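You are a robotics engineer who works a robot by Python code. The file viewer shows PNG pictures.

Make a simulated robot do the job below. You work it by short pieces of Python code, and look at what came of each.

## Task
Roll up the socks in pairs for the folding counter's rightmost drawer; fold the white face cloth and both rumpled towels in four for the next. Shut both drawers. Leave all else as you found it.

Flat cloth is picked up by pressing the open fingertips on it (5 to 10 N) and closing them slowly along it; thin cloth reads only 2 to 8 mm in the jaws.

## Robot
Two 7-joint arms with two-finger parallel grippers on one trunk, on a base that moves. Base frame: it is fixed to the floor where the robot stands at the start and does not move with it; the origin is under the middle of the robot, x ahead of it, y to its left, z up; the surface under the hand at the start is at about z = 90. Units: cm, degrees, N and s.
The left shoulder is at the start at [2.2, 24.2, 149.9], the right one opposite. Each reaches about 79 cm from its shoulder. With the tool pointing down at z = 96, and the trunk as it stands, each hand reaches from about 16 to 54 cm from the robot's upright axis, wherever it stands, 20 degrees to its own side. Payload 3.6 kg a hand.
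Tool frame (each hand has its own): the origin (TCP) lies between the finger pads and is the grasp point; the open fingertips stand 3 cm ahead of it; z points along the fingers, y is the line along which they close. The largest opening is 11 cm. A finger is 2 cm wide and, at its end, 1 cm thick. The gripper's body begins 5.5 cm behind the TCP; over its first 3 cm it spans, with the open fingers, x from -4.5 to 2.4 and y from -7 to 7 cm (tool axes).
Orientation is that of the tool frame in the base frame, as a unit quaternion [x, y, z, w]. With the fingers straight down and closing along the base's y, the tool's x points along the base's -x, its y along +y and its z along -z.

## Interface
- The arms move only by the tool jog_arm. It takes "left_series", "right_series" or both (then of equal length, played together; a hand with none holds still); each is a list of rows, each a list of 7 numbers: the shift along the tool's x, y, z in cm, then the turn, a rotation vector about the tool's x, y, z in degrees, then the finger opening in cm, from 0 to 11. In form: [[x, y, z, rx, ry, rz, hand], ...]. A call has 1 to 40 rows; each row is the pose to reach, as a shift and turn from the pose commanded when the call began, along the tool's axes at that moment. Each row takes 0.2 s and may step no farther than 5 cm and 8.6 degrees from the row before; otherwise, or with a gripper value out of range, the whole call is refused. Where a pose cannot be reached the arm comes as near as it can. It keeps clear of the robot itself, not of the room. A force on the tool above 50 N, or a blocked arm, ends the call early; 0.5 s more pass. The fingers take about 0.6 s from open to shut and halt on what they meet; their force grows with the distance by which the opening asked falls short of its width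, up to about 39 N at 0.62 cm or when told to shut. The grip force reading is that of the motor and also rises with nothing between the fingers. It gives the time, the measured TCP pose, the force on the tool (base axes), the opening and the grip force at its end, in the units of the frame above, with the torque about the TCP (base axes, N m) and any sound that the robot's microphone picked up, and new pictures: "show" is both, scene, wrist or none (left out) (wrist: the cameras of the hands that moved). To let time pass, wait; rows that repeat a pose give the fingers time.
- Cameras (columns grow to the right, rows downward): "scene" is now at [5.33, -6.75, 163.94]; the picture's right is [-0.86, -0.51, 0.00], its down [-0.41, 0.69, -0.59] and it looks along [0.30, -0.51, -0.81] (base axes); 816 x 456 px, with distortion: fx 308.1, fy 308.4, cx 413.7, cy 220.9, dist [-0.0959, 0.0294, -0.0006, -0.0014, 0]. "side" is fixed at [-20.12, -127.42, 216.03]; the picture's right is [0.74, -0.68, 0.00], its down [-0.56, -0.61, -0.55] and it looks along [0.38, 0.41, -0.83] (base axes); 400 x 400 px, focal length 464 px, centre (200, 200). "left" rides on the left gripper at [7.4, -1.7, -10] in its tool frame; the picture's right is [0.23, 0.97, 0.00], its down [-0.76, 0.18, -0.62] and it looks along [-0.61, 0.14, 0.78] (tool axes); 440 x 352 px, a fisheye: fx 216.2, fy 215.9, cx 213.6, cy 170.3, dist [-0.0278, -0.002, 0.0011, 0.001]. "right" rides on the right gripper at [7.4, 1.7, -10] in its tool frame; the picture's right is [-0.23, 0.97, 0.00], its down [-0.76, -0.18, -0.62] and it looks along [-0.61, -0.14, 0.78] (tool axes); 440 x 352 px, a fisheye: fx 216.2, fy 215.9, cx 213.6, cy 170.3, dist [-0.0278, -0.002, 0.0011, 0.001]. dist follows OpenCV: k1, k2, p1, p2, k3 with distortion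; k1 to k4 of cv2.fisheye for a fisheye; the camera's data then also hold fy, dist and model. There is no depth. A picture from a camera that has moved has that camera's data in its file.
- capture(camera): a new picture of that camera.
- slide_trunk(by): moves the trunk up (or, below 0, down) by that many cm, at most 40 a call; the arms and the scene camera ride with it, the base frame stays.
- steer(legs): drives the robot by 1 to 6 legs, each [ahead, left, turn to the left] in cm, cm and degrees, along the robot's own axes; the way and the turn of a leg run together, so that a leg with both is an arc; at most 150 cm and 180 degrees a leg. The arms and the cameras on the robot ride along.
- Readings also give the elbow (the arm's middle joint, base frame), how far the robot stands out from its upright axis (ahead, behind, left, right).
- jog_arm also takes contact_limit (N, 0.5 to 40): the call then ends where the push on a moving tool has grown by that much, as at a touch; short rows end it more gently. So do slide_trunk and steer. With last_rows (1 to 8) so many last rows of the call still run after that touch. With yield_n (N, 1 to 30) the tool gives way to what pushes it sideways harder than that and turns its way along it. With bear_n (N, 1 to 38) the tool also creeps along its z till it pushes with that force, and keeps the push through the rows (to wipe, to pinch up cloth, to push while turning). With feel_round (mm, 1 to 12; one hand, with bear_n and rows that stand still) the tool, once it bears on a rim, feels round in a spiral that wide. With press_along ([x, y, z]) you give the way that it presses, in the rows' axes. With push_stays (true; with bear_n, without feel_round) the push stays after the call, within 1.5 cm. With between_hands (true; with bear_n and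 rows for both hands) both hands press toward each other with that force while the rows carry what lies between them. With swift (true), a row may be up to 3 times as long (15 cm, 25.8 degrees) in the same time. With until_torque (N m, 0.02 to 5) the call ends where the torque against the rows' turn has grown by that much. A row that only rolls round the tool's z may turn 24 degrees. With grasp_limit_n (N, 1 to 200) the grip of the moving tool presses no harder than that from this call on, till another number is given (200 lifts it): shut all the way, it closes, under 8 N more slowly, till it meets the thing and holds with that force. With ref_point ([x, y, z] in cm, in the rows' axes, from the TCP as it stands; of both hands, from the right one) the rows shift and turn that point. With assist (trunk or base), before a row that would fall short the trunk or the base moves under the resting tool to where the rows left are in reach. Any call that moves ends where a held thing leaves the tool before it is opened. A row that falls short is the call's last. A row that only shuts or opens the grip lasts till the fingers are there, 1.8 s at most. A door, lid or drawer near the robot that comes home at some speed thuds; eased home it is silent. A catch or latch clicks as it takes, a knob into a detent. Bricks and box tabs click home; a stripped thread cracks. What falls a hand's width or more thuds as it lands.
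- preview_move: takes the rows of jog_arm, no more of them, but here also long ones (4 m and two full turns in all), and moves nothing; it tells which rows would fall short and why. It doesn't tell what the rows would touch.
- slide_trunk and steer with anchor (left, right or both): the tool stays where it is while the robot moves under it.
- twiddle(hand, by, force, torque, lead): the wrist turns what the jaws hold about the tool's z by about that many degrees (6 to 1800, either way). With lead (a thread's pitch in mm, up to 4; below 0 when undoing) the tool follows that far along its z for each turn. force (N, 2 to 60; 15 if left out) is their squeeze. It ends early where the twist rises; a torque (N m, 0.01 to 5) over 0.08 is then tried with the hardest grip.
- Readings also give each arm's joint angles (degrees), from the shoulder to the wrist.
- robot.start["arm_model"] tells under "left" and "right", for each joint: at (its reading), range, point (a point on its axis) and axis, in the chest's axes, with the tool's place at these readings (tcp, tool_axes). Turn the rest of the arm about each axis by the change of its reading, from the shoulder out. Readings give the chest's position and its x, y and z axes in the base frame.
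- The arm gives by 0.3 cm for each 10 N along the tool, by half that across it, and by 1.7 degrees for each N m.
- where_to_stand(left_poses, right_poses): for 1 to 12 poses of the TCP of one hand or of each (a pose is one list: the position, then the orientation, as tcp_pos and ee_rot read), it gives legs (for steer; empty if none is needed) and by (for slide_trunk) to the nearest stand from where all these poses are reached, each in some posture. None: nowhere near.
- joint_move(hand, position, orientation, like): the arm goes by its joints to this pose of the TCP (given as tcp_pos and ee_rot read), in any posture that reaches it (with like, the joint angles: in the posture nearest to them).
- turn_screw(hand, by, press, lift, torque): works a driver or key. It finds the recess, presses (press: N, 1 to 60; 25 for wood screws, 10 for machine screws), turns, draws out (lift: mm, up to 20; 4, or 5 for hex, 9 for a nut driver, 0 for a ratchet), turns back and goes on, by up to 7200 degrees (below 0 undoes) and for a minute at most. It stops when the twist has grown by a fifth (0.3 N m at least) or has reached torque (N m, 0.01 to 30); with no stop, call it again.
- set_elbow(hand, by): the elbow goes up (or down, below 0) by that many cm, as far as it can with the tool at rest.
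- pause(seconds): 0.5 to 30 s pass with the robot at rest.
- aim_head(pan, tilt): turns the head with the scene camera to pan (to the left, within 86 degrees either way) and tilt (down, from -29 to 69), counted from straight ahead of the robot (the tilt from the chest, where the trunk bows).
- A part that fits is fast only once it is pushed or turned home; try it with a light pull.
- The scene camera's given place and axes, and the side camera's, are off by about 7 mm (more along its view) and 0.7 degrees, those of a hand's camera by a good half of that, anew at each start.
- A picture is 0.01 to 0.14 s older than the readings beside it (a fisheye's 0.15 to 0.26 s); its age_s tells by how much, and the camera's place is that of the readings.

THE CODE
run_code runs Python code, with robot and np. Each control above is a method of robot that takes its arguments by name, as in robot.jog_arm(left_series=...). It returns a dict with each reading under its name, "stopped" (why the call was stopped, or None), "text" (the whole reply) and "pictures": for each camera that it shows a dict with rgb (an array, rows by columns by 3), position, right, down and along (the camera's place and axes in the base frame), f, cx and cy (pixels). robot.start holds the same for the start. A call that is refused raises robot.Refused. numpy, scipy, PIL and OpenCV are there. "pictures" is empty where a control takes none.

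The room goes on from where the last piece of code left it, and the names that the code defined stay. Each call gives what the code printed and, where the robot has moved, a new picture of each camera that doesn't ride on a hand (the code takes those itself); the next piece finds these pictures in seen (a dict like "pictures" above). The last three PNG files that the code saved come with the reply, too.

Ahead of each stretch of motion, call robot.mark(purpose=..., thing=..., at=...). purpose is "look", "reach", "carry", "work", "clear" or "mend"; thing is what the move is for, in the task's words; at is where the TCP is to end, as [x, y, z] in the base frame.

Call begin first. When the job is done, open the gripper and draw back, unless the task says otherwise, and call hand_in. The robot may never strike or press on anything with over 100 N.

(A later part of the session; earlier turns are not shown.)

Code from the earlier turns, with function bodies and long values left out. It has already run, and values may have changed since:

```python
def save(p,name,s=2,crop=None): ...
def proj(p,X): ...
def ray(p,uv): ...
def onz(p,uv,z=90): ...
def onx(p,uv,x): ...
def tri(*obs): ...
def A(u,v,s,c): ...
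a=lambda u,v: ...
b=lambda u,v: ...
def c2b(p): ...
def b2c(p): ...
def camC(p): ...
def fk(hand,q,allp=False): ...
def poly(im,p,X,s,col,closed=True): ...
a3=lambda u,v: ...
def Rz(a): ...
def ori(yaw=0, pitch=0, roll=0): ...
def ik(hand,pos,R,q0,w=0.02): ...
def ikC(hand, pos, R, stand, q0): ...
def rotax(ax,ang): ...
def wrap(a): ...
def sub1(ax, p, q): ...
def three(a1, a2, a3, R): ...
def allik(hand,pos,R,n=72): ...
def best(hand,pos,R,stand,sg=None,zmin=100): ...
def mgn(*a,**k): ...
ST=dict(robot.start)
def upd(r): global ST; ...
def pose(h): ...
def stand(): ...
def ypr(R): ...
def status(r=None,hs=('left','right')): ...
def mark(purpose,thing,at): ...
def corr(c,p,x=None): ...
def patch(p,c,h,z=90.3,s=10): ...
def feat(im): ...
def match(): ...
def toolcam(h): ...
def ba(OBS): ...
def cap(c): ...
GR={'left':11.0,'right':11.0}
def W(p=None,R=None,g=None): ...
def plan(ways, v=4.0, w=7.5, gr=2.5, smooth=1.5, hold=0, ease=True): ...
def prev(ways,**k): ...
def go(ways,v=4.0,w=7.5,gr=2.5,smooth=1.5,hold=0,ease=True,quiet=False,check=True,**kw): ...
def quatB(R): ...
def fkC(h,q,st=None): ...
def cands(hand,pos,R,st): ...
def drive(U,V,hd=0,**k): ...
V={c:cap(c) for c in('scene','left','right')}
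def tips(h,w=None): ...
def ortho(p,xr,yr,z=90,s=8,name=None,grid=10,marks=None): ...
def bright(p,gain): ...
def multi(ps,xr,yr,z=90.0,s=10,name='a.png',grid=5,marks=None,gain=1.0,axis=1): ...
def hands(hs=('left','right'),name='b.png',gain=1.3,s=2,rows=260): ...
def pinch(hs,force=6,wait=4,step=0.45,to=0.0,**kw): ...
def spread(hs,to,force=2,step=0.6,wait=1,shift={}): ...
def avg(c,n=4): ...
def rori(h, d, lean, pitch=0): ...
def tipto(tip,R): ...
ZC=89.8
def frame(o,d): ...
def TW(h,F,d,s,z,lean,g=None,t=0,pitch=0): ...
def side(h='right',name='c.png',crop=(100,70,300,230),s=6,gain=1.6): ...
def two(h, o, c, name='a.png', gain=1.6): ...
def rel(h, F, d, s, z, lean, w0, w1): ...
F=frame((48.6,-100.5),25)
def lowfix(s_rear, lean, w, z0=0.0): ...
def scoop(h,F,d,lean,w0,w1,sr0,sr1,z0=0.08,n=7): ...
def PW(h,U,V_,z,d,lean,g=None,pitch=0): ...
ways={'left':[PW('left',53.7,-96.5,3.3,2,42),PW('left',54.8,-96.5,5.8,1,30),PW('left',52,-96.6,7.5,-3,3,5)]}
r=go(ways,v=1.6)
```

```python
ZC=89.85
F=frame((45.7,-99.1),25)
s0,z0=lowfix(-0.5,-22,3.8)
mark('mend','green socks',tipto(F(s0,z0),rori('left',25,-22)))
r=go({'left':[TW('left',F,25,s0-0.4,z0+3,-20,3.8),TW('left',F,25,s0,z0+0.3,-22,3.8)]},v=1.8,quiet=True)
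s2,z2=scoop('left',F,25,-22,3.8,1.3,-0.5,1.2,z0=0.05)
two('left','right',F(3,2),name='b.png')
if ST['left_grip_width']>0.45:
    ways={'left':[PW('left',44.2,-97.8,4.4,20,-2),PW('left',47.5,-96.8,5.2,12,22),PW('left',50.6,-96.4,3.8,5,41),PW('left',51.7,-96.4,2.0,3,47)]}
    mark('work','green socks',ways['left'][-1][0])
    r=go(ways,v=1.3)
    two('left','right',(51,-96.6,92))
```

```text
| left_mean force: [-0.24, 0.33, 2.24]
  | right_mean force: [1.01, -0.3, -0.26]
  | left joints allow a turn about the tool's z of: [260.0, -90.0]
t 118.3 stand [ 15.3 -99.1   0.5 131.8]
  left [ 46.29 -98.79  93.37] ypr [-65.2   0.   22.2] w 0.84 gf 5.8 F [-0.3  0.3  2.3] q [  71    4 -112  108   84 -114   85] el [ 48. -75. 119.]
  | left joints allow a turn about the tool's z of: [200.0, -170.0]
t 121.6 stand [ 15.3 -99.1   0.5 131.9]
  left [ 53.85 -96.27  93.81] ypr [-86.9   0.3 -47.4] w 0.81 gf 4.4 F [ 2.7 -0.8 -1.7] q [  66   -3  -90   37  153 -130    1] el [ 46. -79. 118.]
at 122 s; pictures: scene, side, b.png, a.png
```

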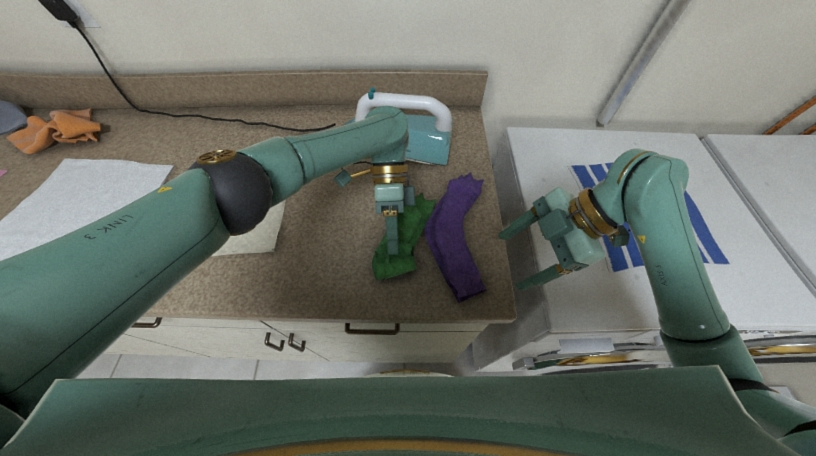

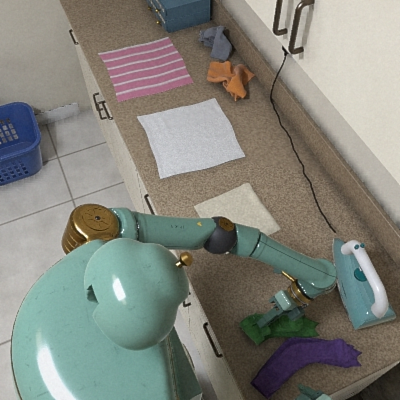

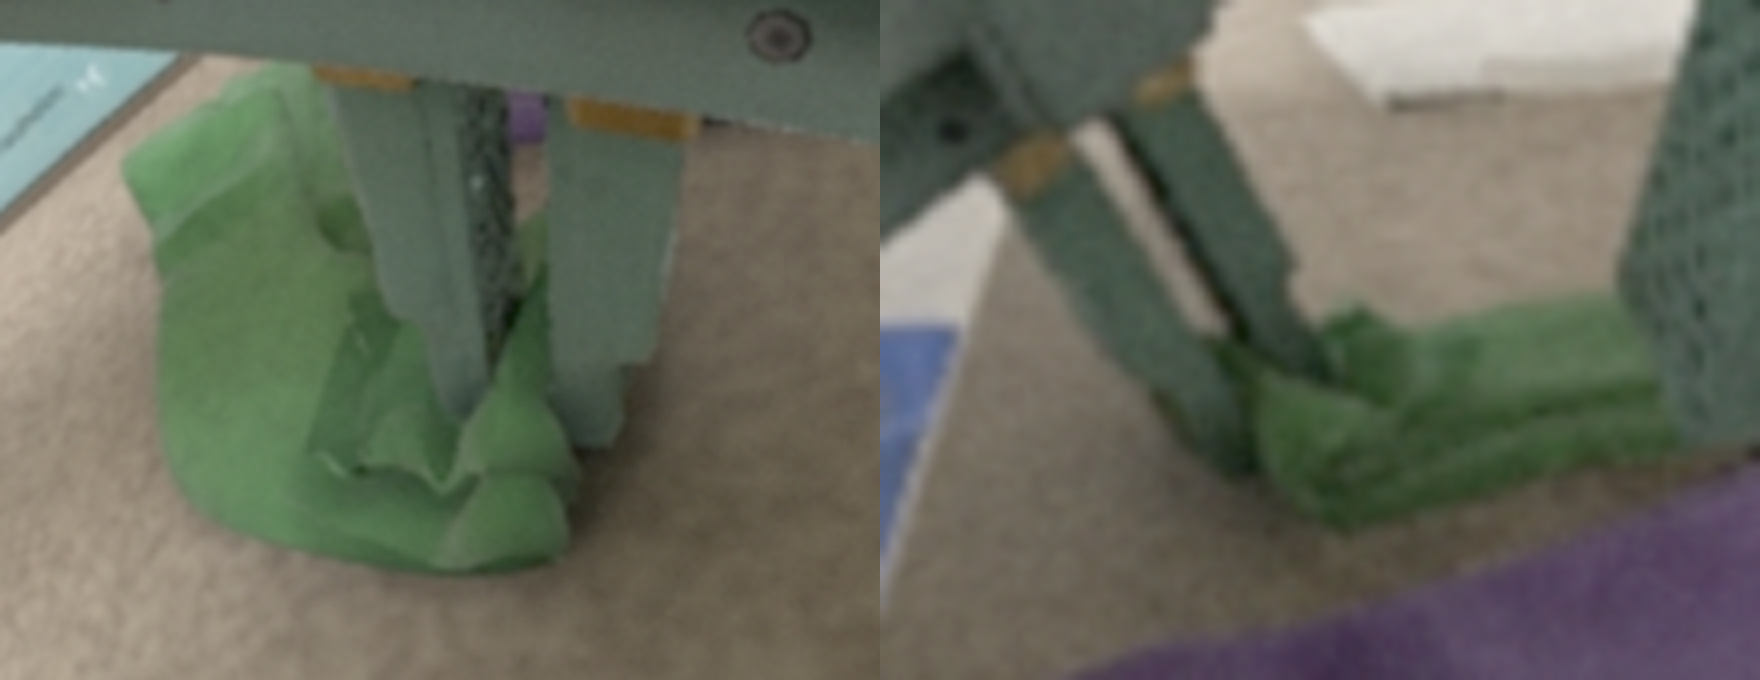

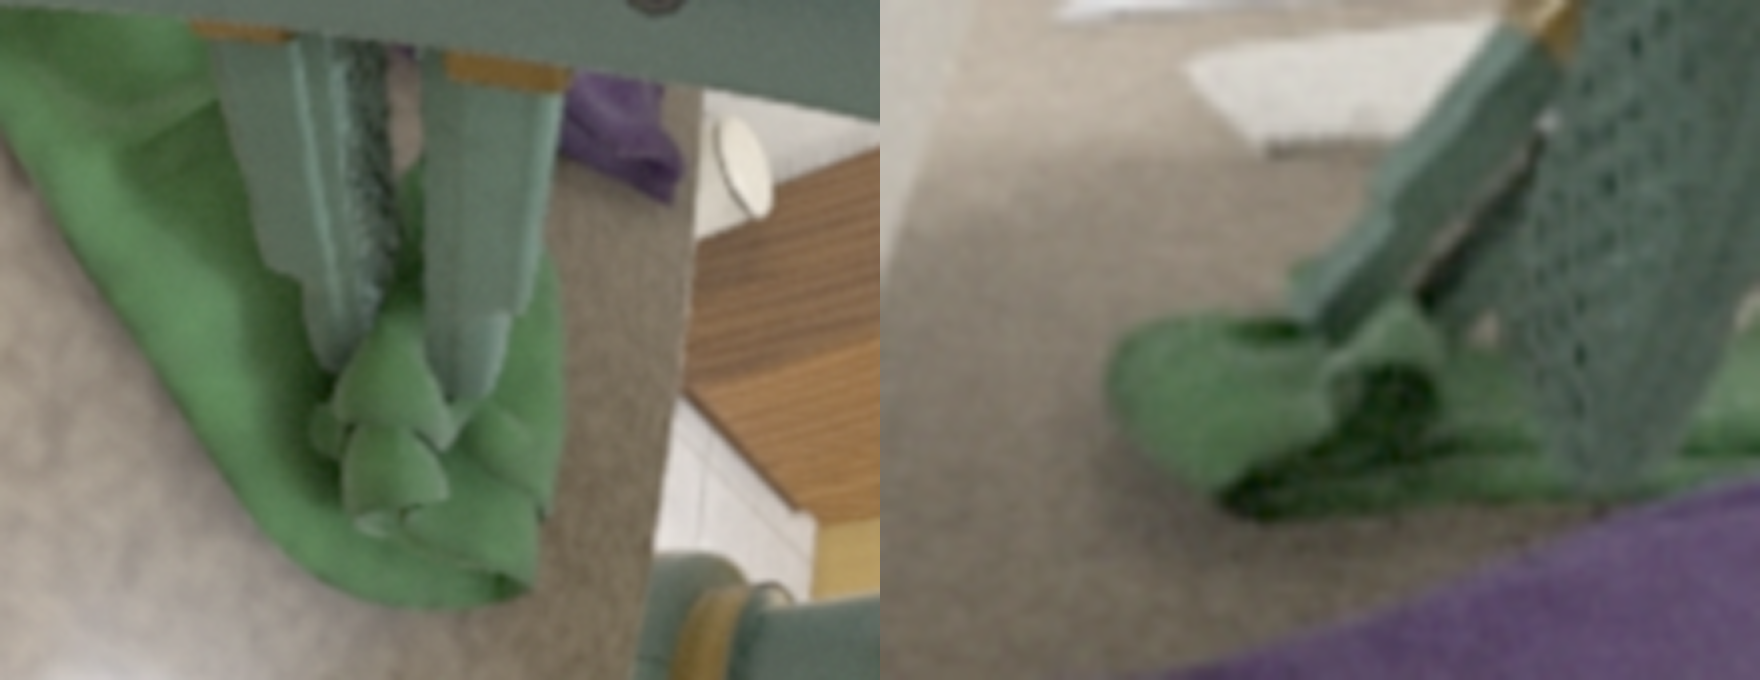

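```python
r=go({'left':[PW('left',51.8,-96.4,1.85,3,47),PW('left',51.6,-96.4,2.1,3,47,1.6)]},gr=0.7,v=0.6,hold=1,quiet=True)
ways={'left':[PW('left',53.3,-96.4,2.1,3,41),PW('left',55.3,-96.4,2.2,2,33),PW('left',56.0,-96.4,5.5,1,24),PW('left',51,-96.3,7.5,0,0,5)]}
r=go(ways,v=1.3)
two('left','right',(51,-96.6,92))
multi([V['left'],cap('scene')],(42,70),(-110,-86),91,22,'b.png',gain=1.5)
```

```text
| left joints allow a turn about the tool's z of: [210.0, -140.0]
t 125.6 stand [ 15.3 -99.1   0.5 131.9]
  left [ 51.04 -96.32 100.37] ypr [-89.7   0.   -0.2] w 5.04 gf 0.1 F [-0.  -0.2  0. ] q [  76   18  -95  106  104 -103   32] el [ 48. -68. 123.]
at 126 s; pictures: scene, side, a.png, b.png
```

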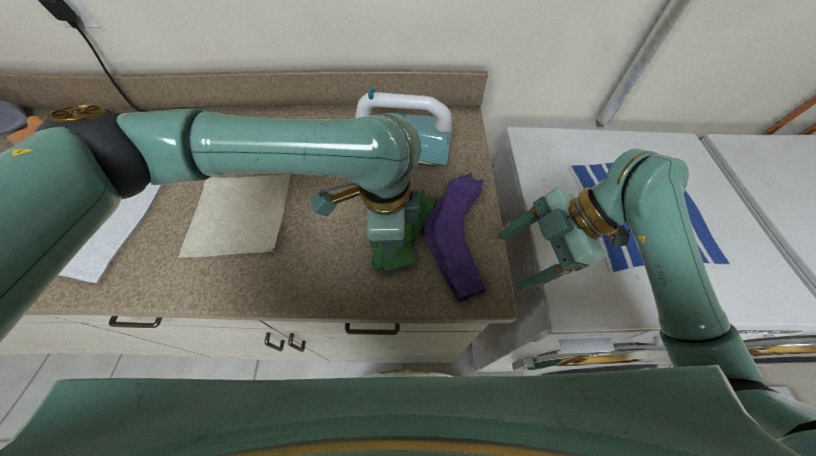

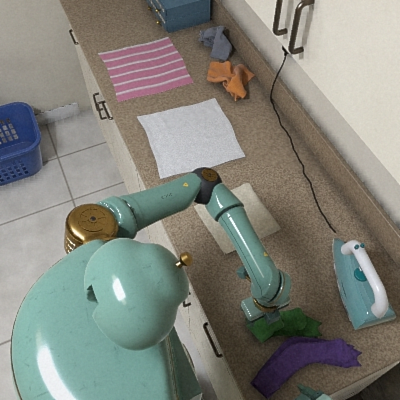

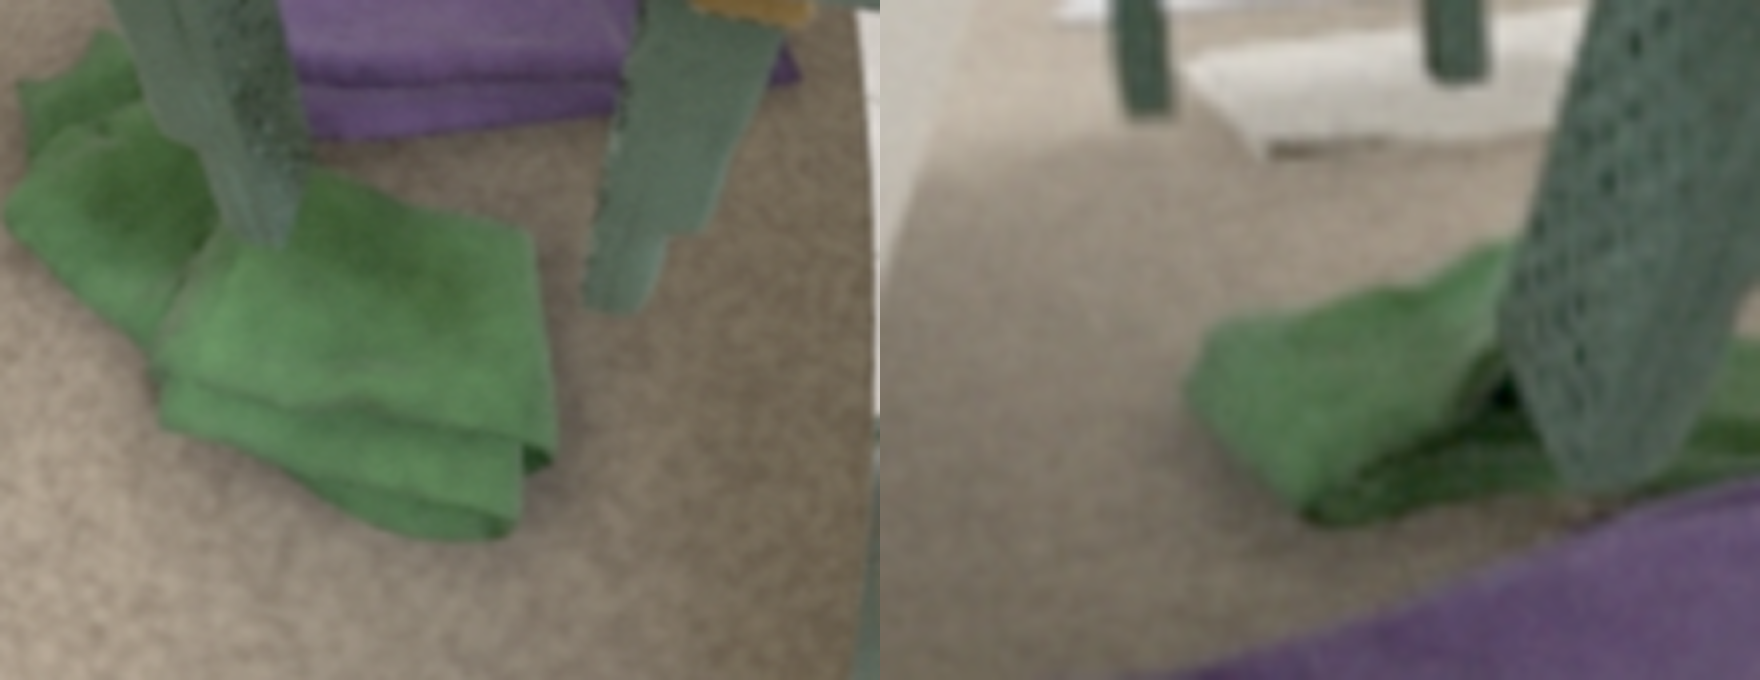

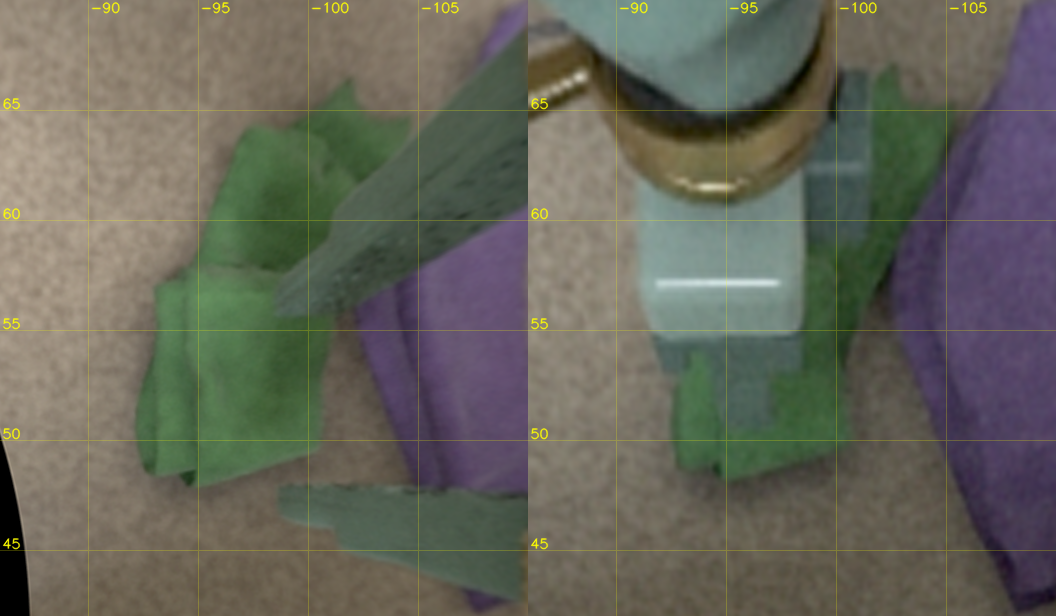

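```python
F=frame((48.4,-96.9),2)
s0,z0=lowfix(-1.4,-6,10.8)
ways={'left':[W((51,-88,102),ori(-90,18),7),W((52,-80,101),ori(-90,35),9),W((52,-80,101))],
      'right':[W((49,-111,101.5),ori(97,18),9.5),TW('right',F,2,s0,6.5,-4,10.8),TW('right',F,2,s0,3.8,-6,10.8)]}
r=prev(ways)
mark('mend','green socks',tipto(F(s0,z0),rori('right',2,-6)))
r=go(ways,v=3)
two('right','left',F(4,1.5))
multi([V['right'],cap('scene')],(42,70),(-110,-86),91,22,'b.png',gain=1.5,marks=tips('right'))
```

```text
9 rows: every row is in reach
  | left joints allow a turn about the tool's z of: [150.0, -210.0]
  | right joints allow a turn about the tool's z of: [150.0, -200.0]
t 128.3 stand [ 15.3 -99.1   0.5 131.9]
  left [ 52.1  -79.96 100.98] ypr [-90.2  34.9   0.3] w 8.93 gf 0.0 F [ 1.   0.  -0.3] q [ 54  62 -72 116 109 -66 -30] el [ 32. -48. 122.]
  right [ 52.07 -96.76  96.65] ypr [92.1  0.1 -6. ] w 10.75 gf 0.1 F [ 0.   0.3 -0.2] q [  41    4  -62   98   84 -138   30] el [  39. -123.  108.]
at 128 s; pictures: scene, side, a.png, b.png
```

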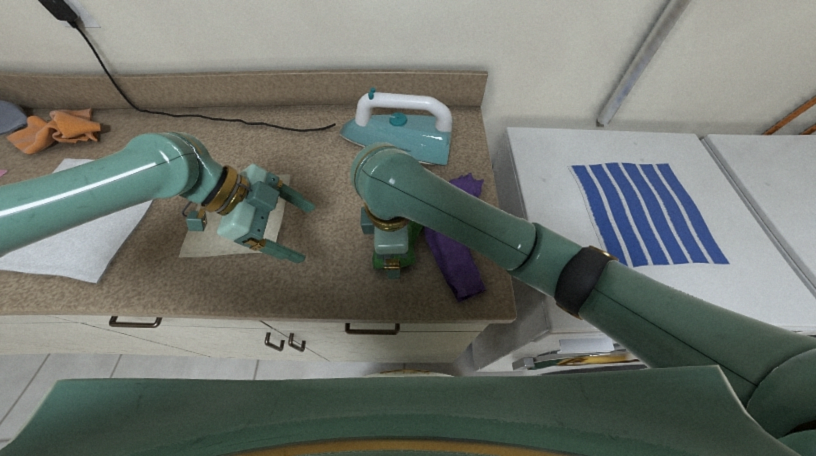

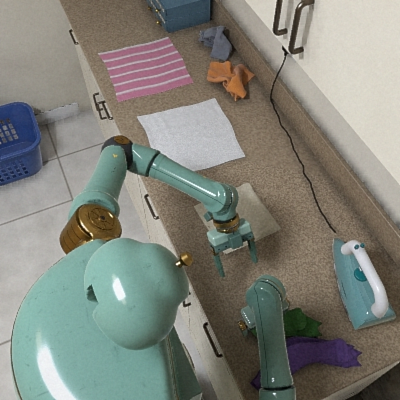

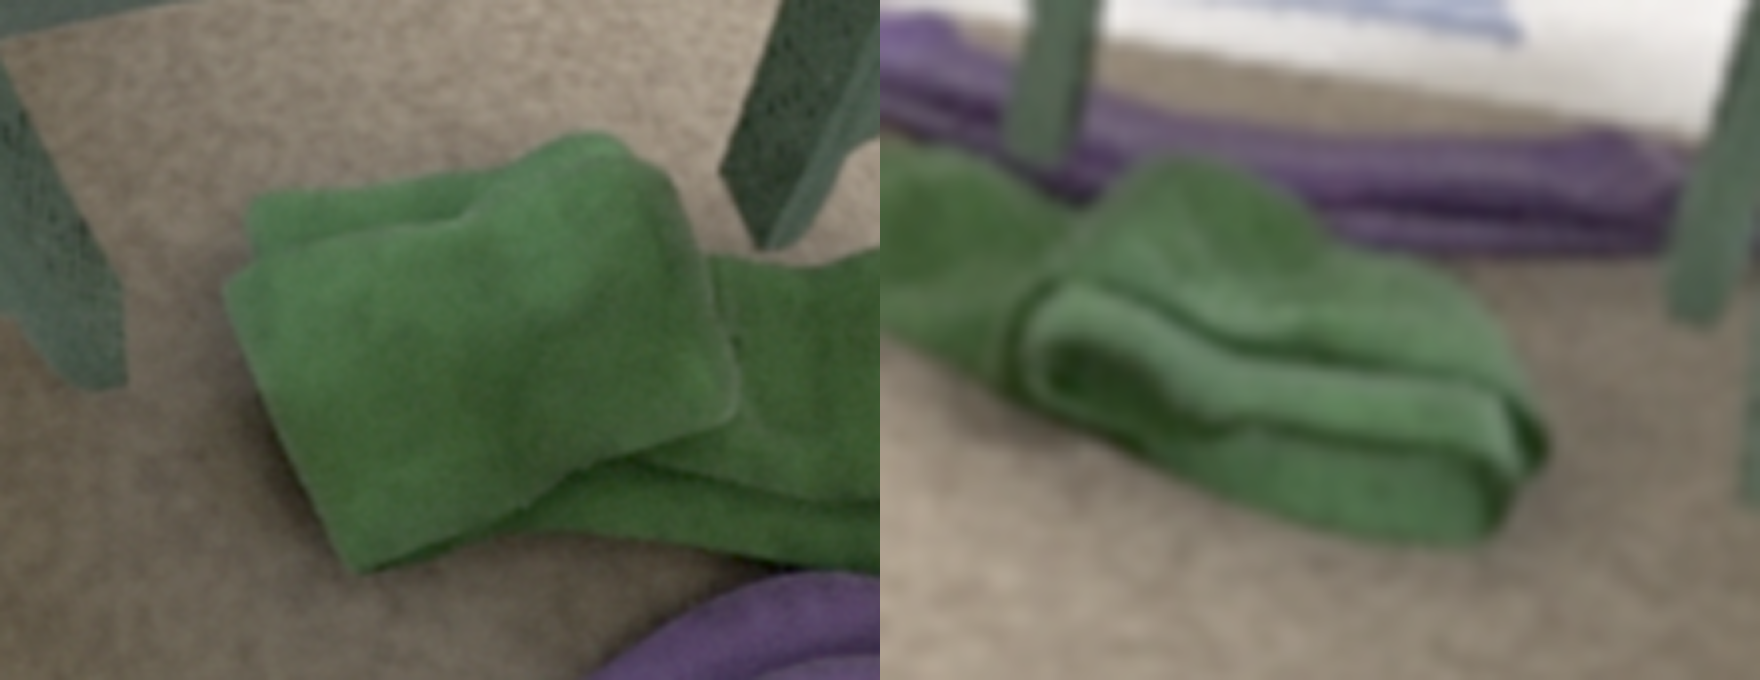

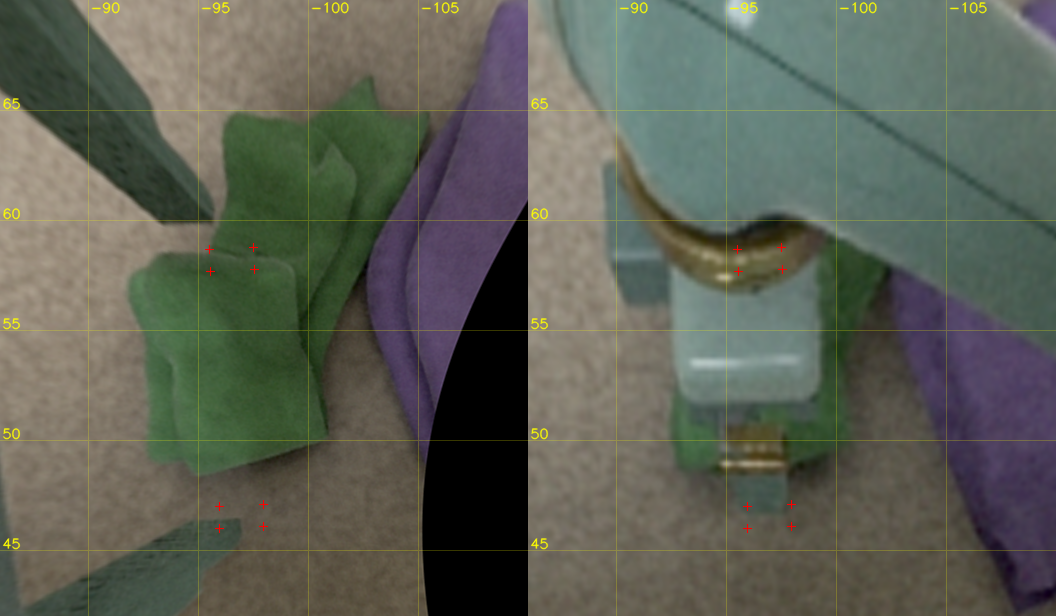

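```python
F=frame((48.4,-96.7),0)
s0,z0=lowfix(-0.6,-6,10.8,0.1);s1,z1=lowfix(-1.9,-9,7.0,0.1)
r=go({'right':[TW('right',F,0,s0,3.2,-6,10.8),TW('right',F,0,s0,z0,-6,10.8)]},v=1.2,quiet=True)
r=go({'right':[TW('right',F,0,s1,z1,-9,7.0)]},v=0.6,gr=0.7)
two('right','left',F(2,1.5))
multi([V['right'],V['left']],(42,70),(-110,-86),91,22,'b.png',gain=1.5,marks=tips('right'))
```

```text
| right joints allow a turn about the tool's z of: [90.0, -210.0]
t 131.6 stand [ 15.3 -99.1   0.5 131.9]
  right [ 49.43 -96.72  93.6 ] ypr [90.   0.1 -9.2] w 6.78 gf 0.4 F [ 0.3  0.1 -0.3] q [  35    6  -66  102   73 -132   30] el [  37. -123.  106.]
at 132 s; pictures: scene, side, a.png, b.png
```

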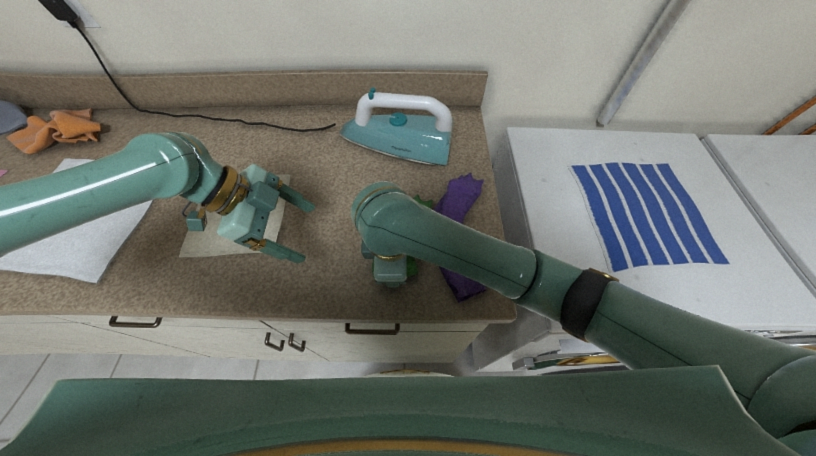

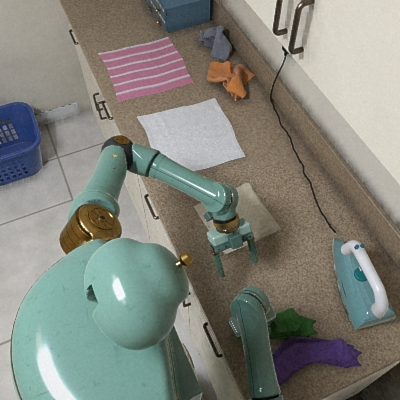

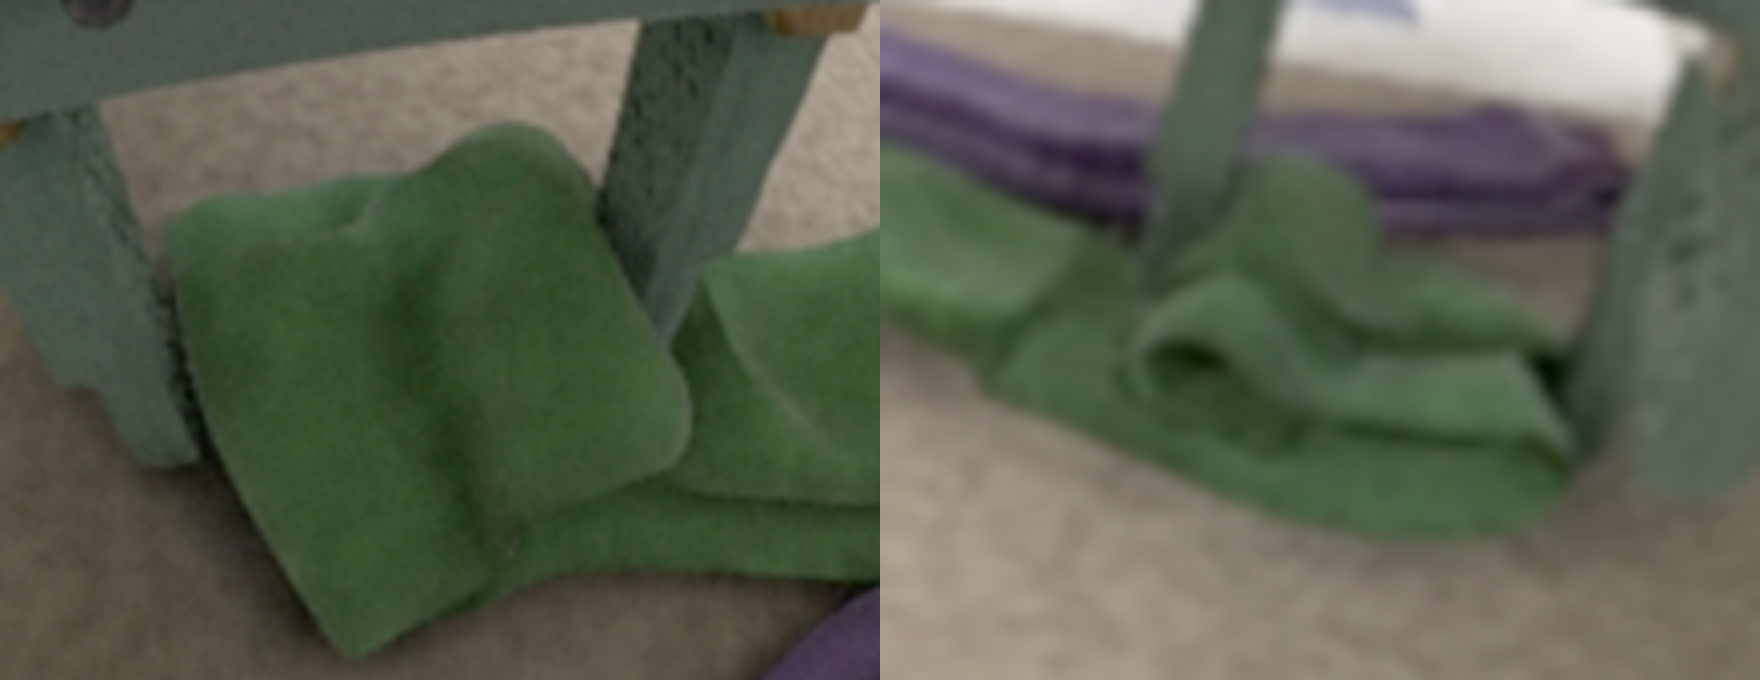

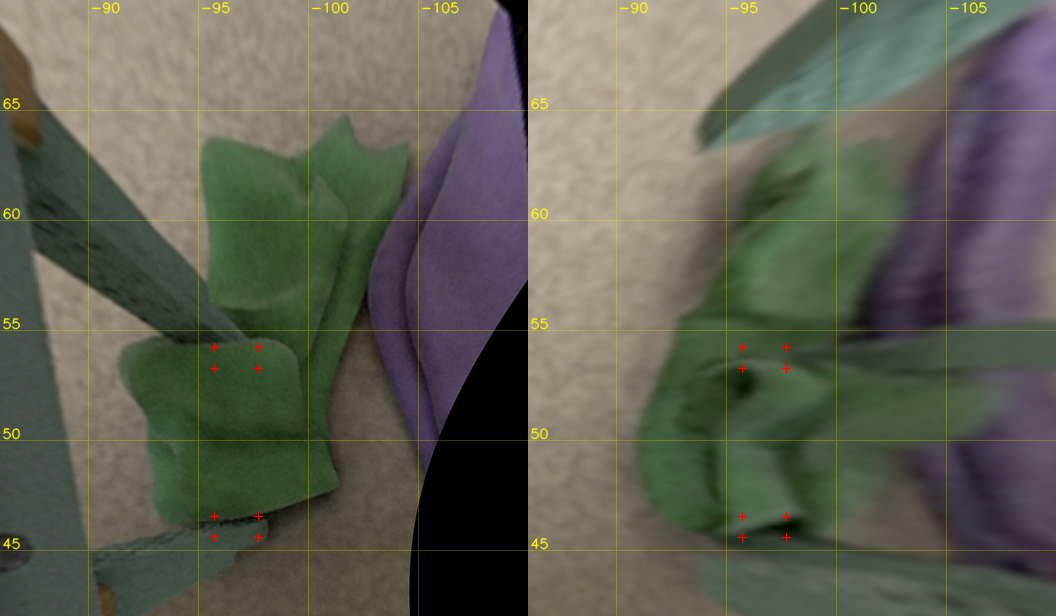

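```python
ways={'right':[PW('right',50.1,-96.5,1.9,0,-2,7.2),PW('right',51.5,-96.2,2.6,0,2,4.6),PW('right',51.5,-96.2,1.0,0,2,4.4)]}
r=go(ways,v=0.9,gr=1.0,quiet=True)
two('right','left',(51,-96,92),name='b.png')
r=go({'right':[PW('right',51.5,-96.2,0.95,0,2,0.0)]},gr=0.55,hold=1,ease=False)
two('right','left',(51,-96,92))
```

```text
| right joints allow a turn about the tool's z of: [150.0, -190.0]
t 136.5 stand [ 15.3 -99.1   0.5 131.8]
  right [ 51.56 -96.25  93.86] ypr [90.   0.3  1.9] w 1.09 gf 36.1 F [-0.6  0.1  2.8] q [  39    2  -60   90   86 -136   26] el [  39. -121.  107.]
at 137 s; pictures: scene, side, b.png, a.png
```

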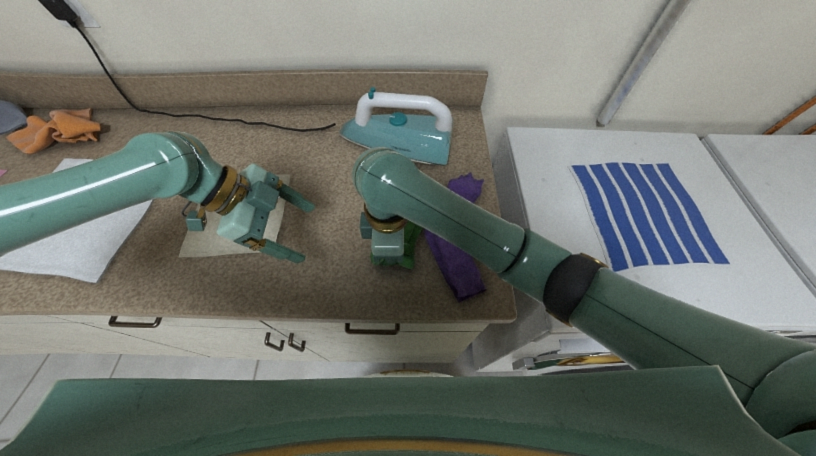

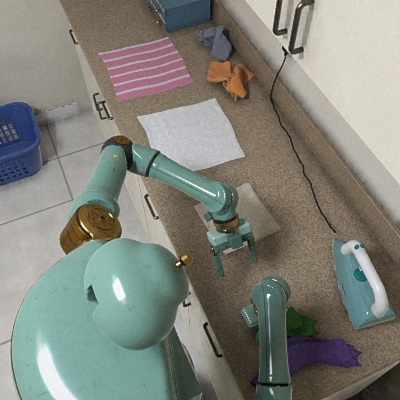

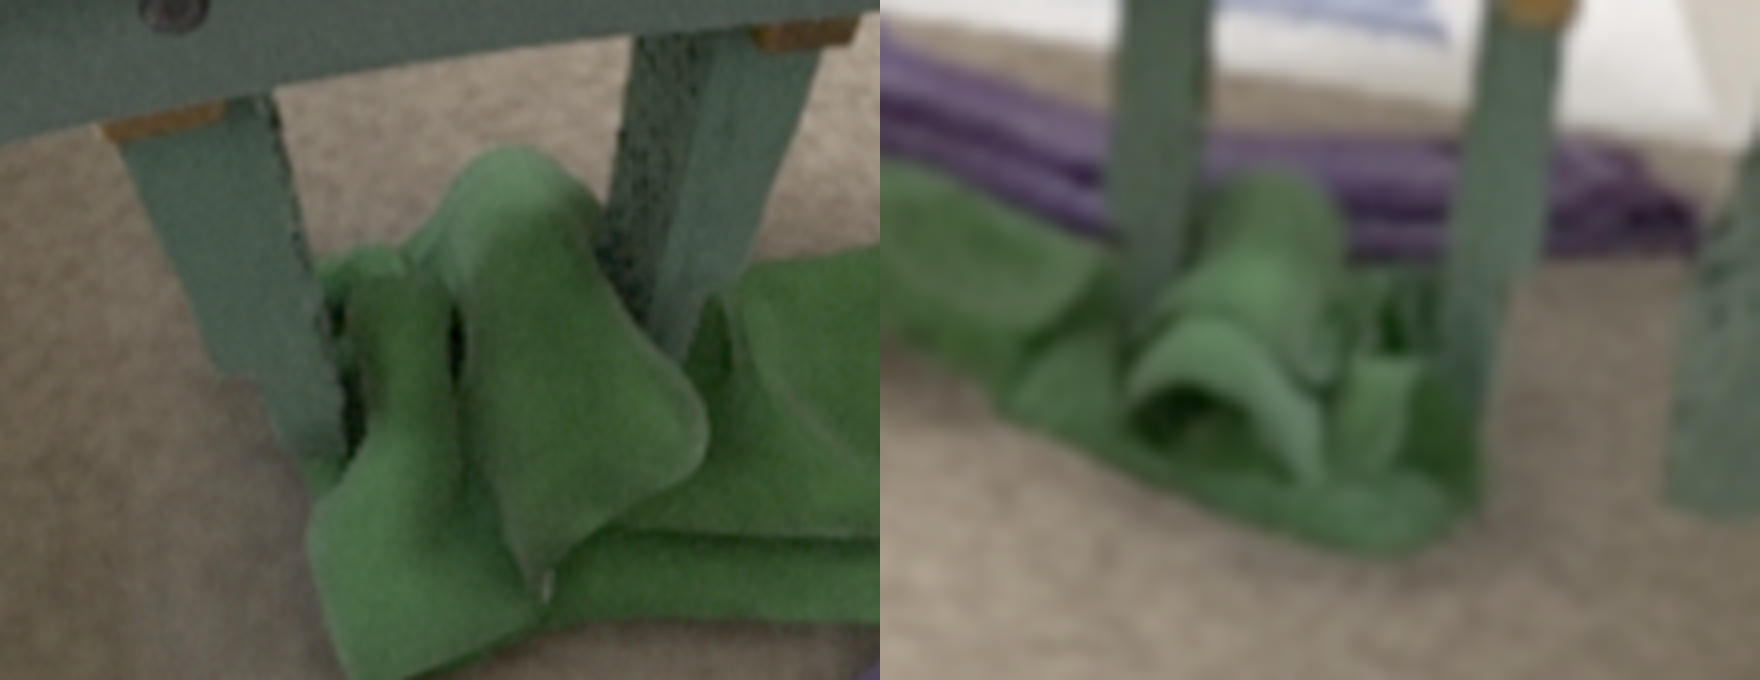

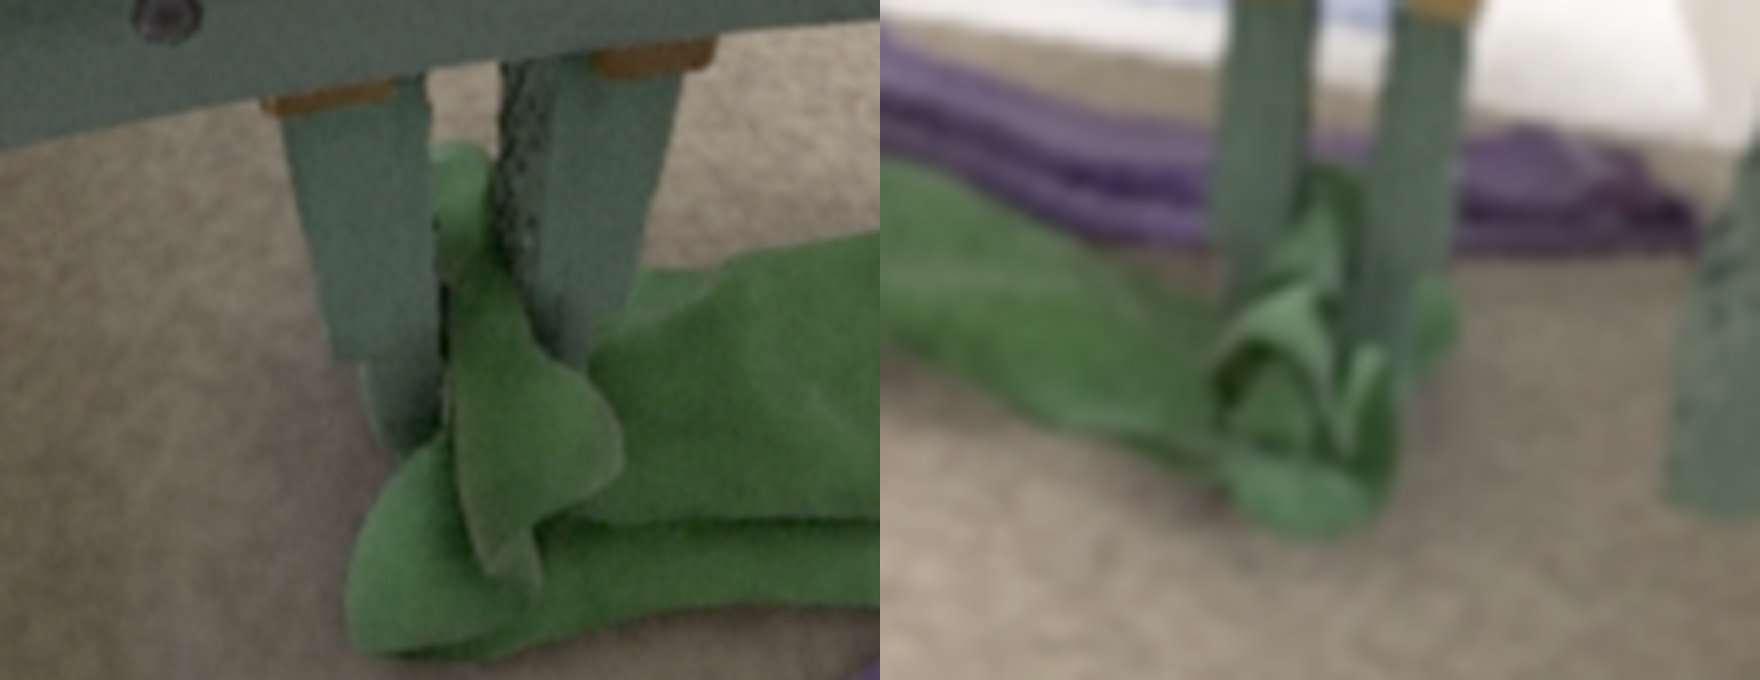

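```python
r=go({'right':[PW('right',51.2,-96.2,1.2,0,2,4.6),PW('right',51.2,-96.2,3.2,0,4,4.6)]},gr=1.0,v=0.9)
two('right','left',(51,-96,92))
```

```text
| right joints allow a turn about the tool's z of: [140.0, -200.0]
t 138.8 stand [ 15.3 -99.1   0.5 131.8]
  right [ 51.45 -96.16  95.99] ypr [89.9 -0.3  4.2] w 4.62 gf 0.0 F [ 0.   0.3 -0.1] q [  42    2  -61   91   95 -141   33] el [  40. -121.  108.]
at 139 s; pictures: scene, side, a.png
```

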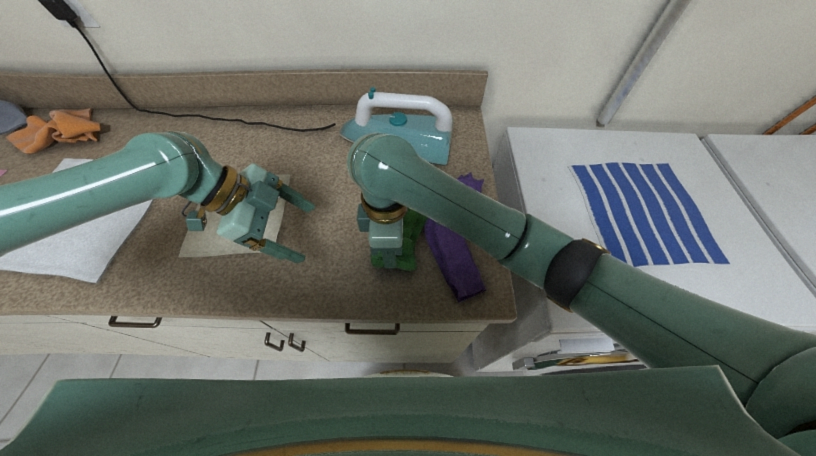

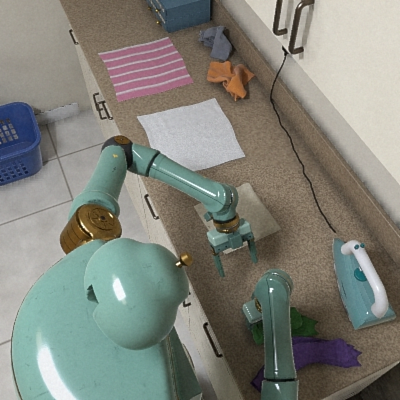

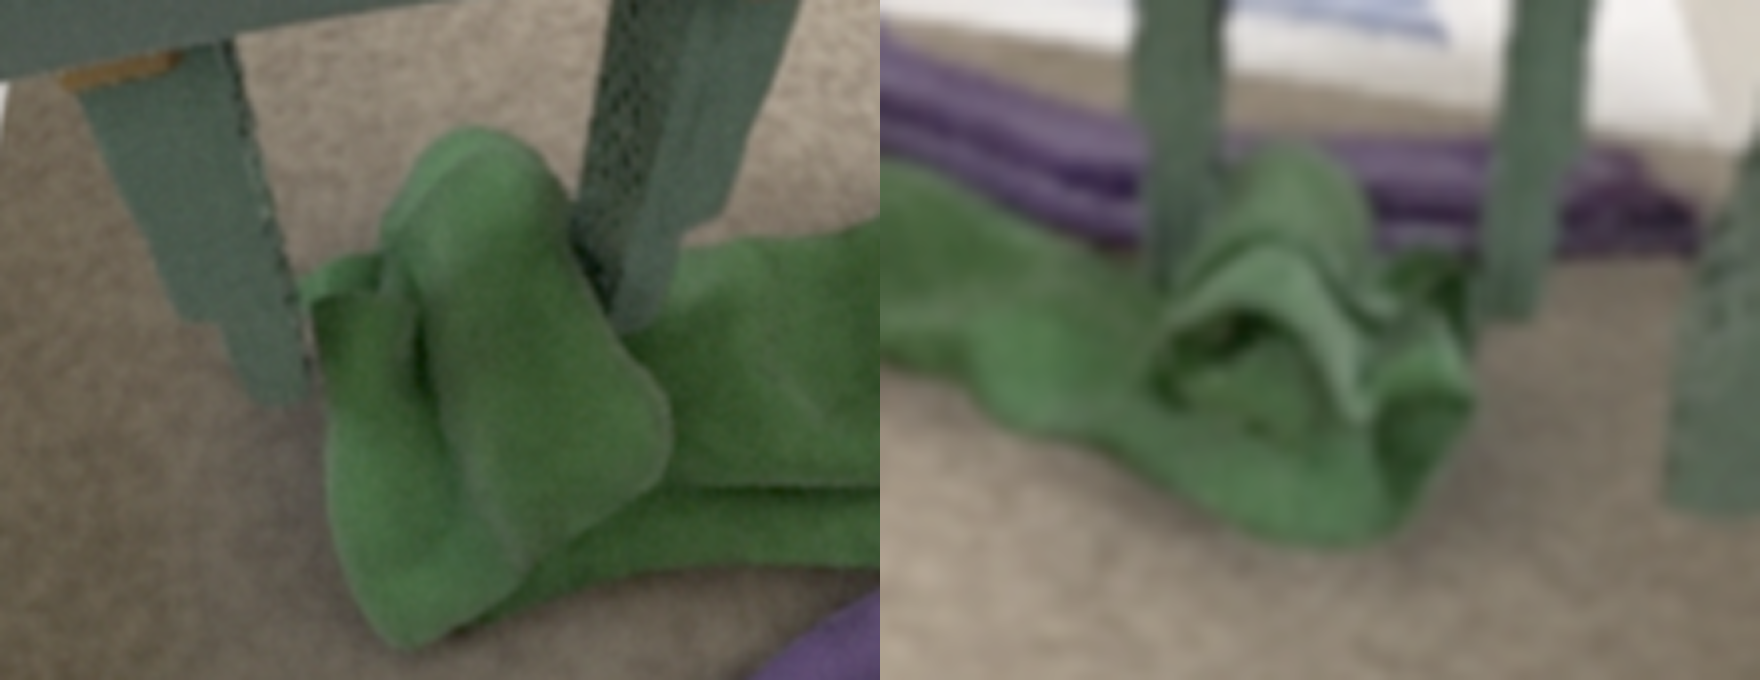

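```python
r=go({'right':[PW('right',51.4,-96.2,4.3,0,6,4.6)]},v=1,quiet=True)
r=go({'right':[PW('right',52.4,-96.2,4.3,0,6,2.9)]},v=1,gr=0.9,quiet=True)
r=go({'right':[PW('right',52.4,-96.2,2.8,0,3,2.9)]},v=0.8,quiet=True)
two('right','left',(51,-96,92),name='b.png')
r=go({'right':[PW('right',52.6,-96.2,2.8,0,3,0.0)]},gr=0.6,hold=1,ease=False)
r=go({'right':[PW('right',50.5,-96.2,6.5,-3,8),PW('right',49.0,-95.8,8.0,-5,12)]},v=1.2)
two('right','left',(50,-96,94))
```

```text
| right joints allow a turn about the tool's z of: [140.0, -200.0]
t 145.2 stand [ 15.3 -99.1   0.5 131.8]
  right [ 52.73 -96.27  95.66] ypr [89.9  0.3  2.9] w 0.42 gf 38.7 F [-0.   0.4  0.4] q [  44    2  -62   89   92 -136   28] el [  41. -122.  109.]
  | right joints allow a turn about the tool's z of: [140.0, -230.0]
t 146.9 stand [ 15.3 -99.1   0.5 131.8]
  right [ 49.61 -95.78 100.76] ypr [85.1  0.  11.8] w 0.42 gf 38.9 F [-0.4 -0.1 -0.1] q [  54    5  -68   94  116 -138   47] el [  44. -123.  113.]
at 147 s; pictures: scene, side, b.png, a.png
```

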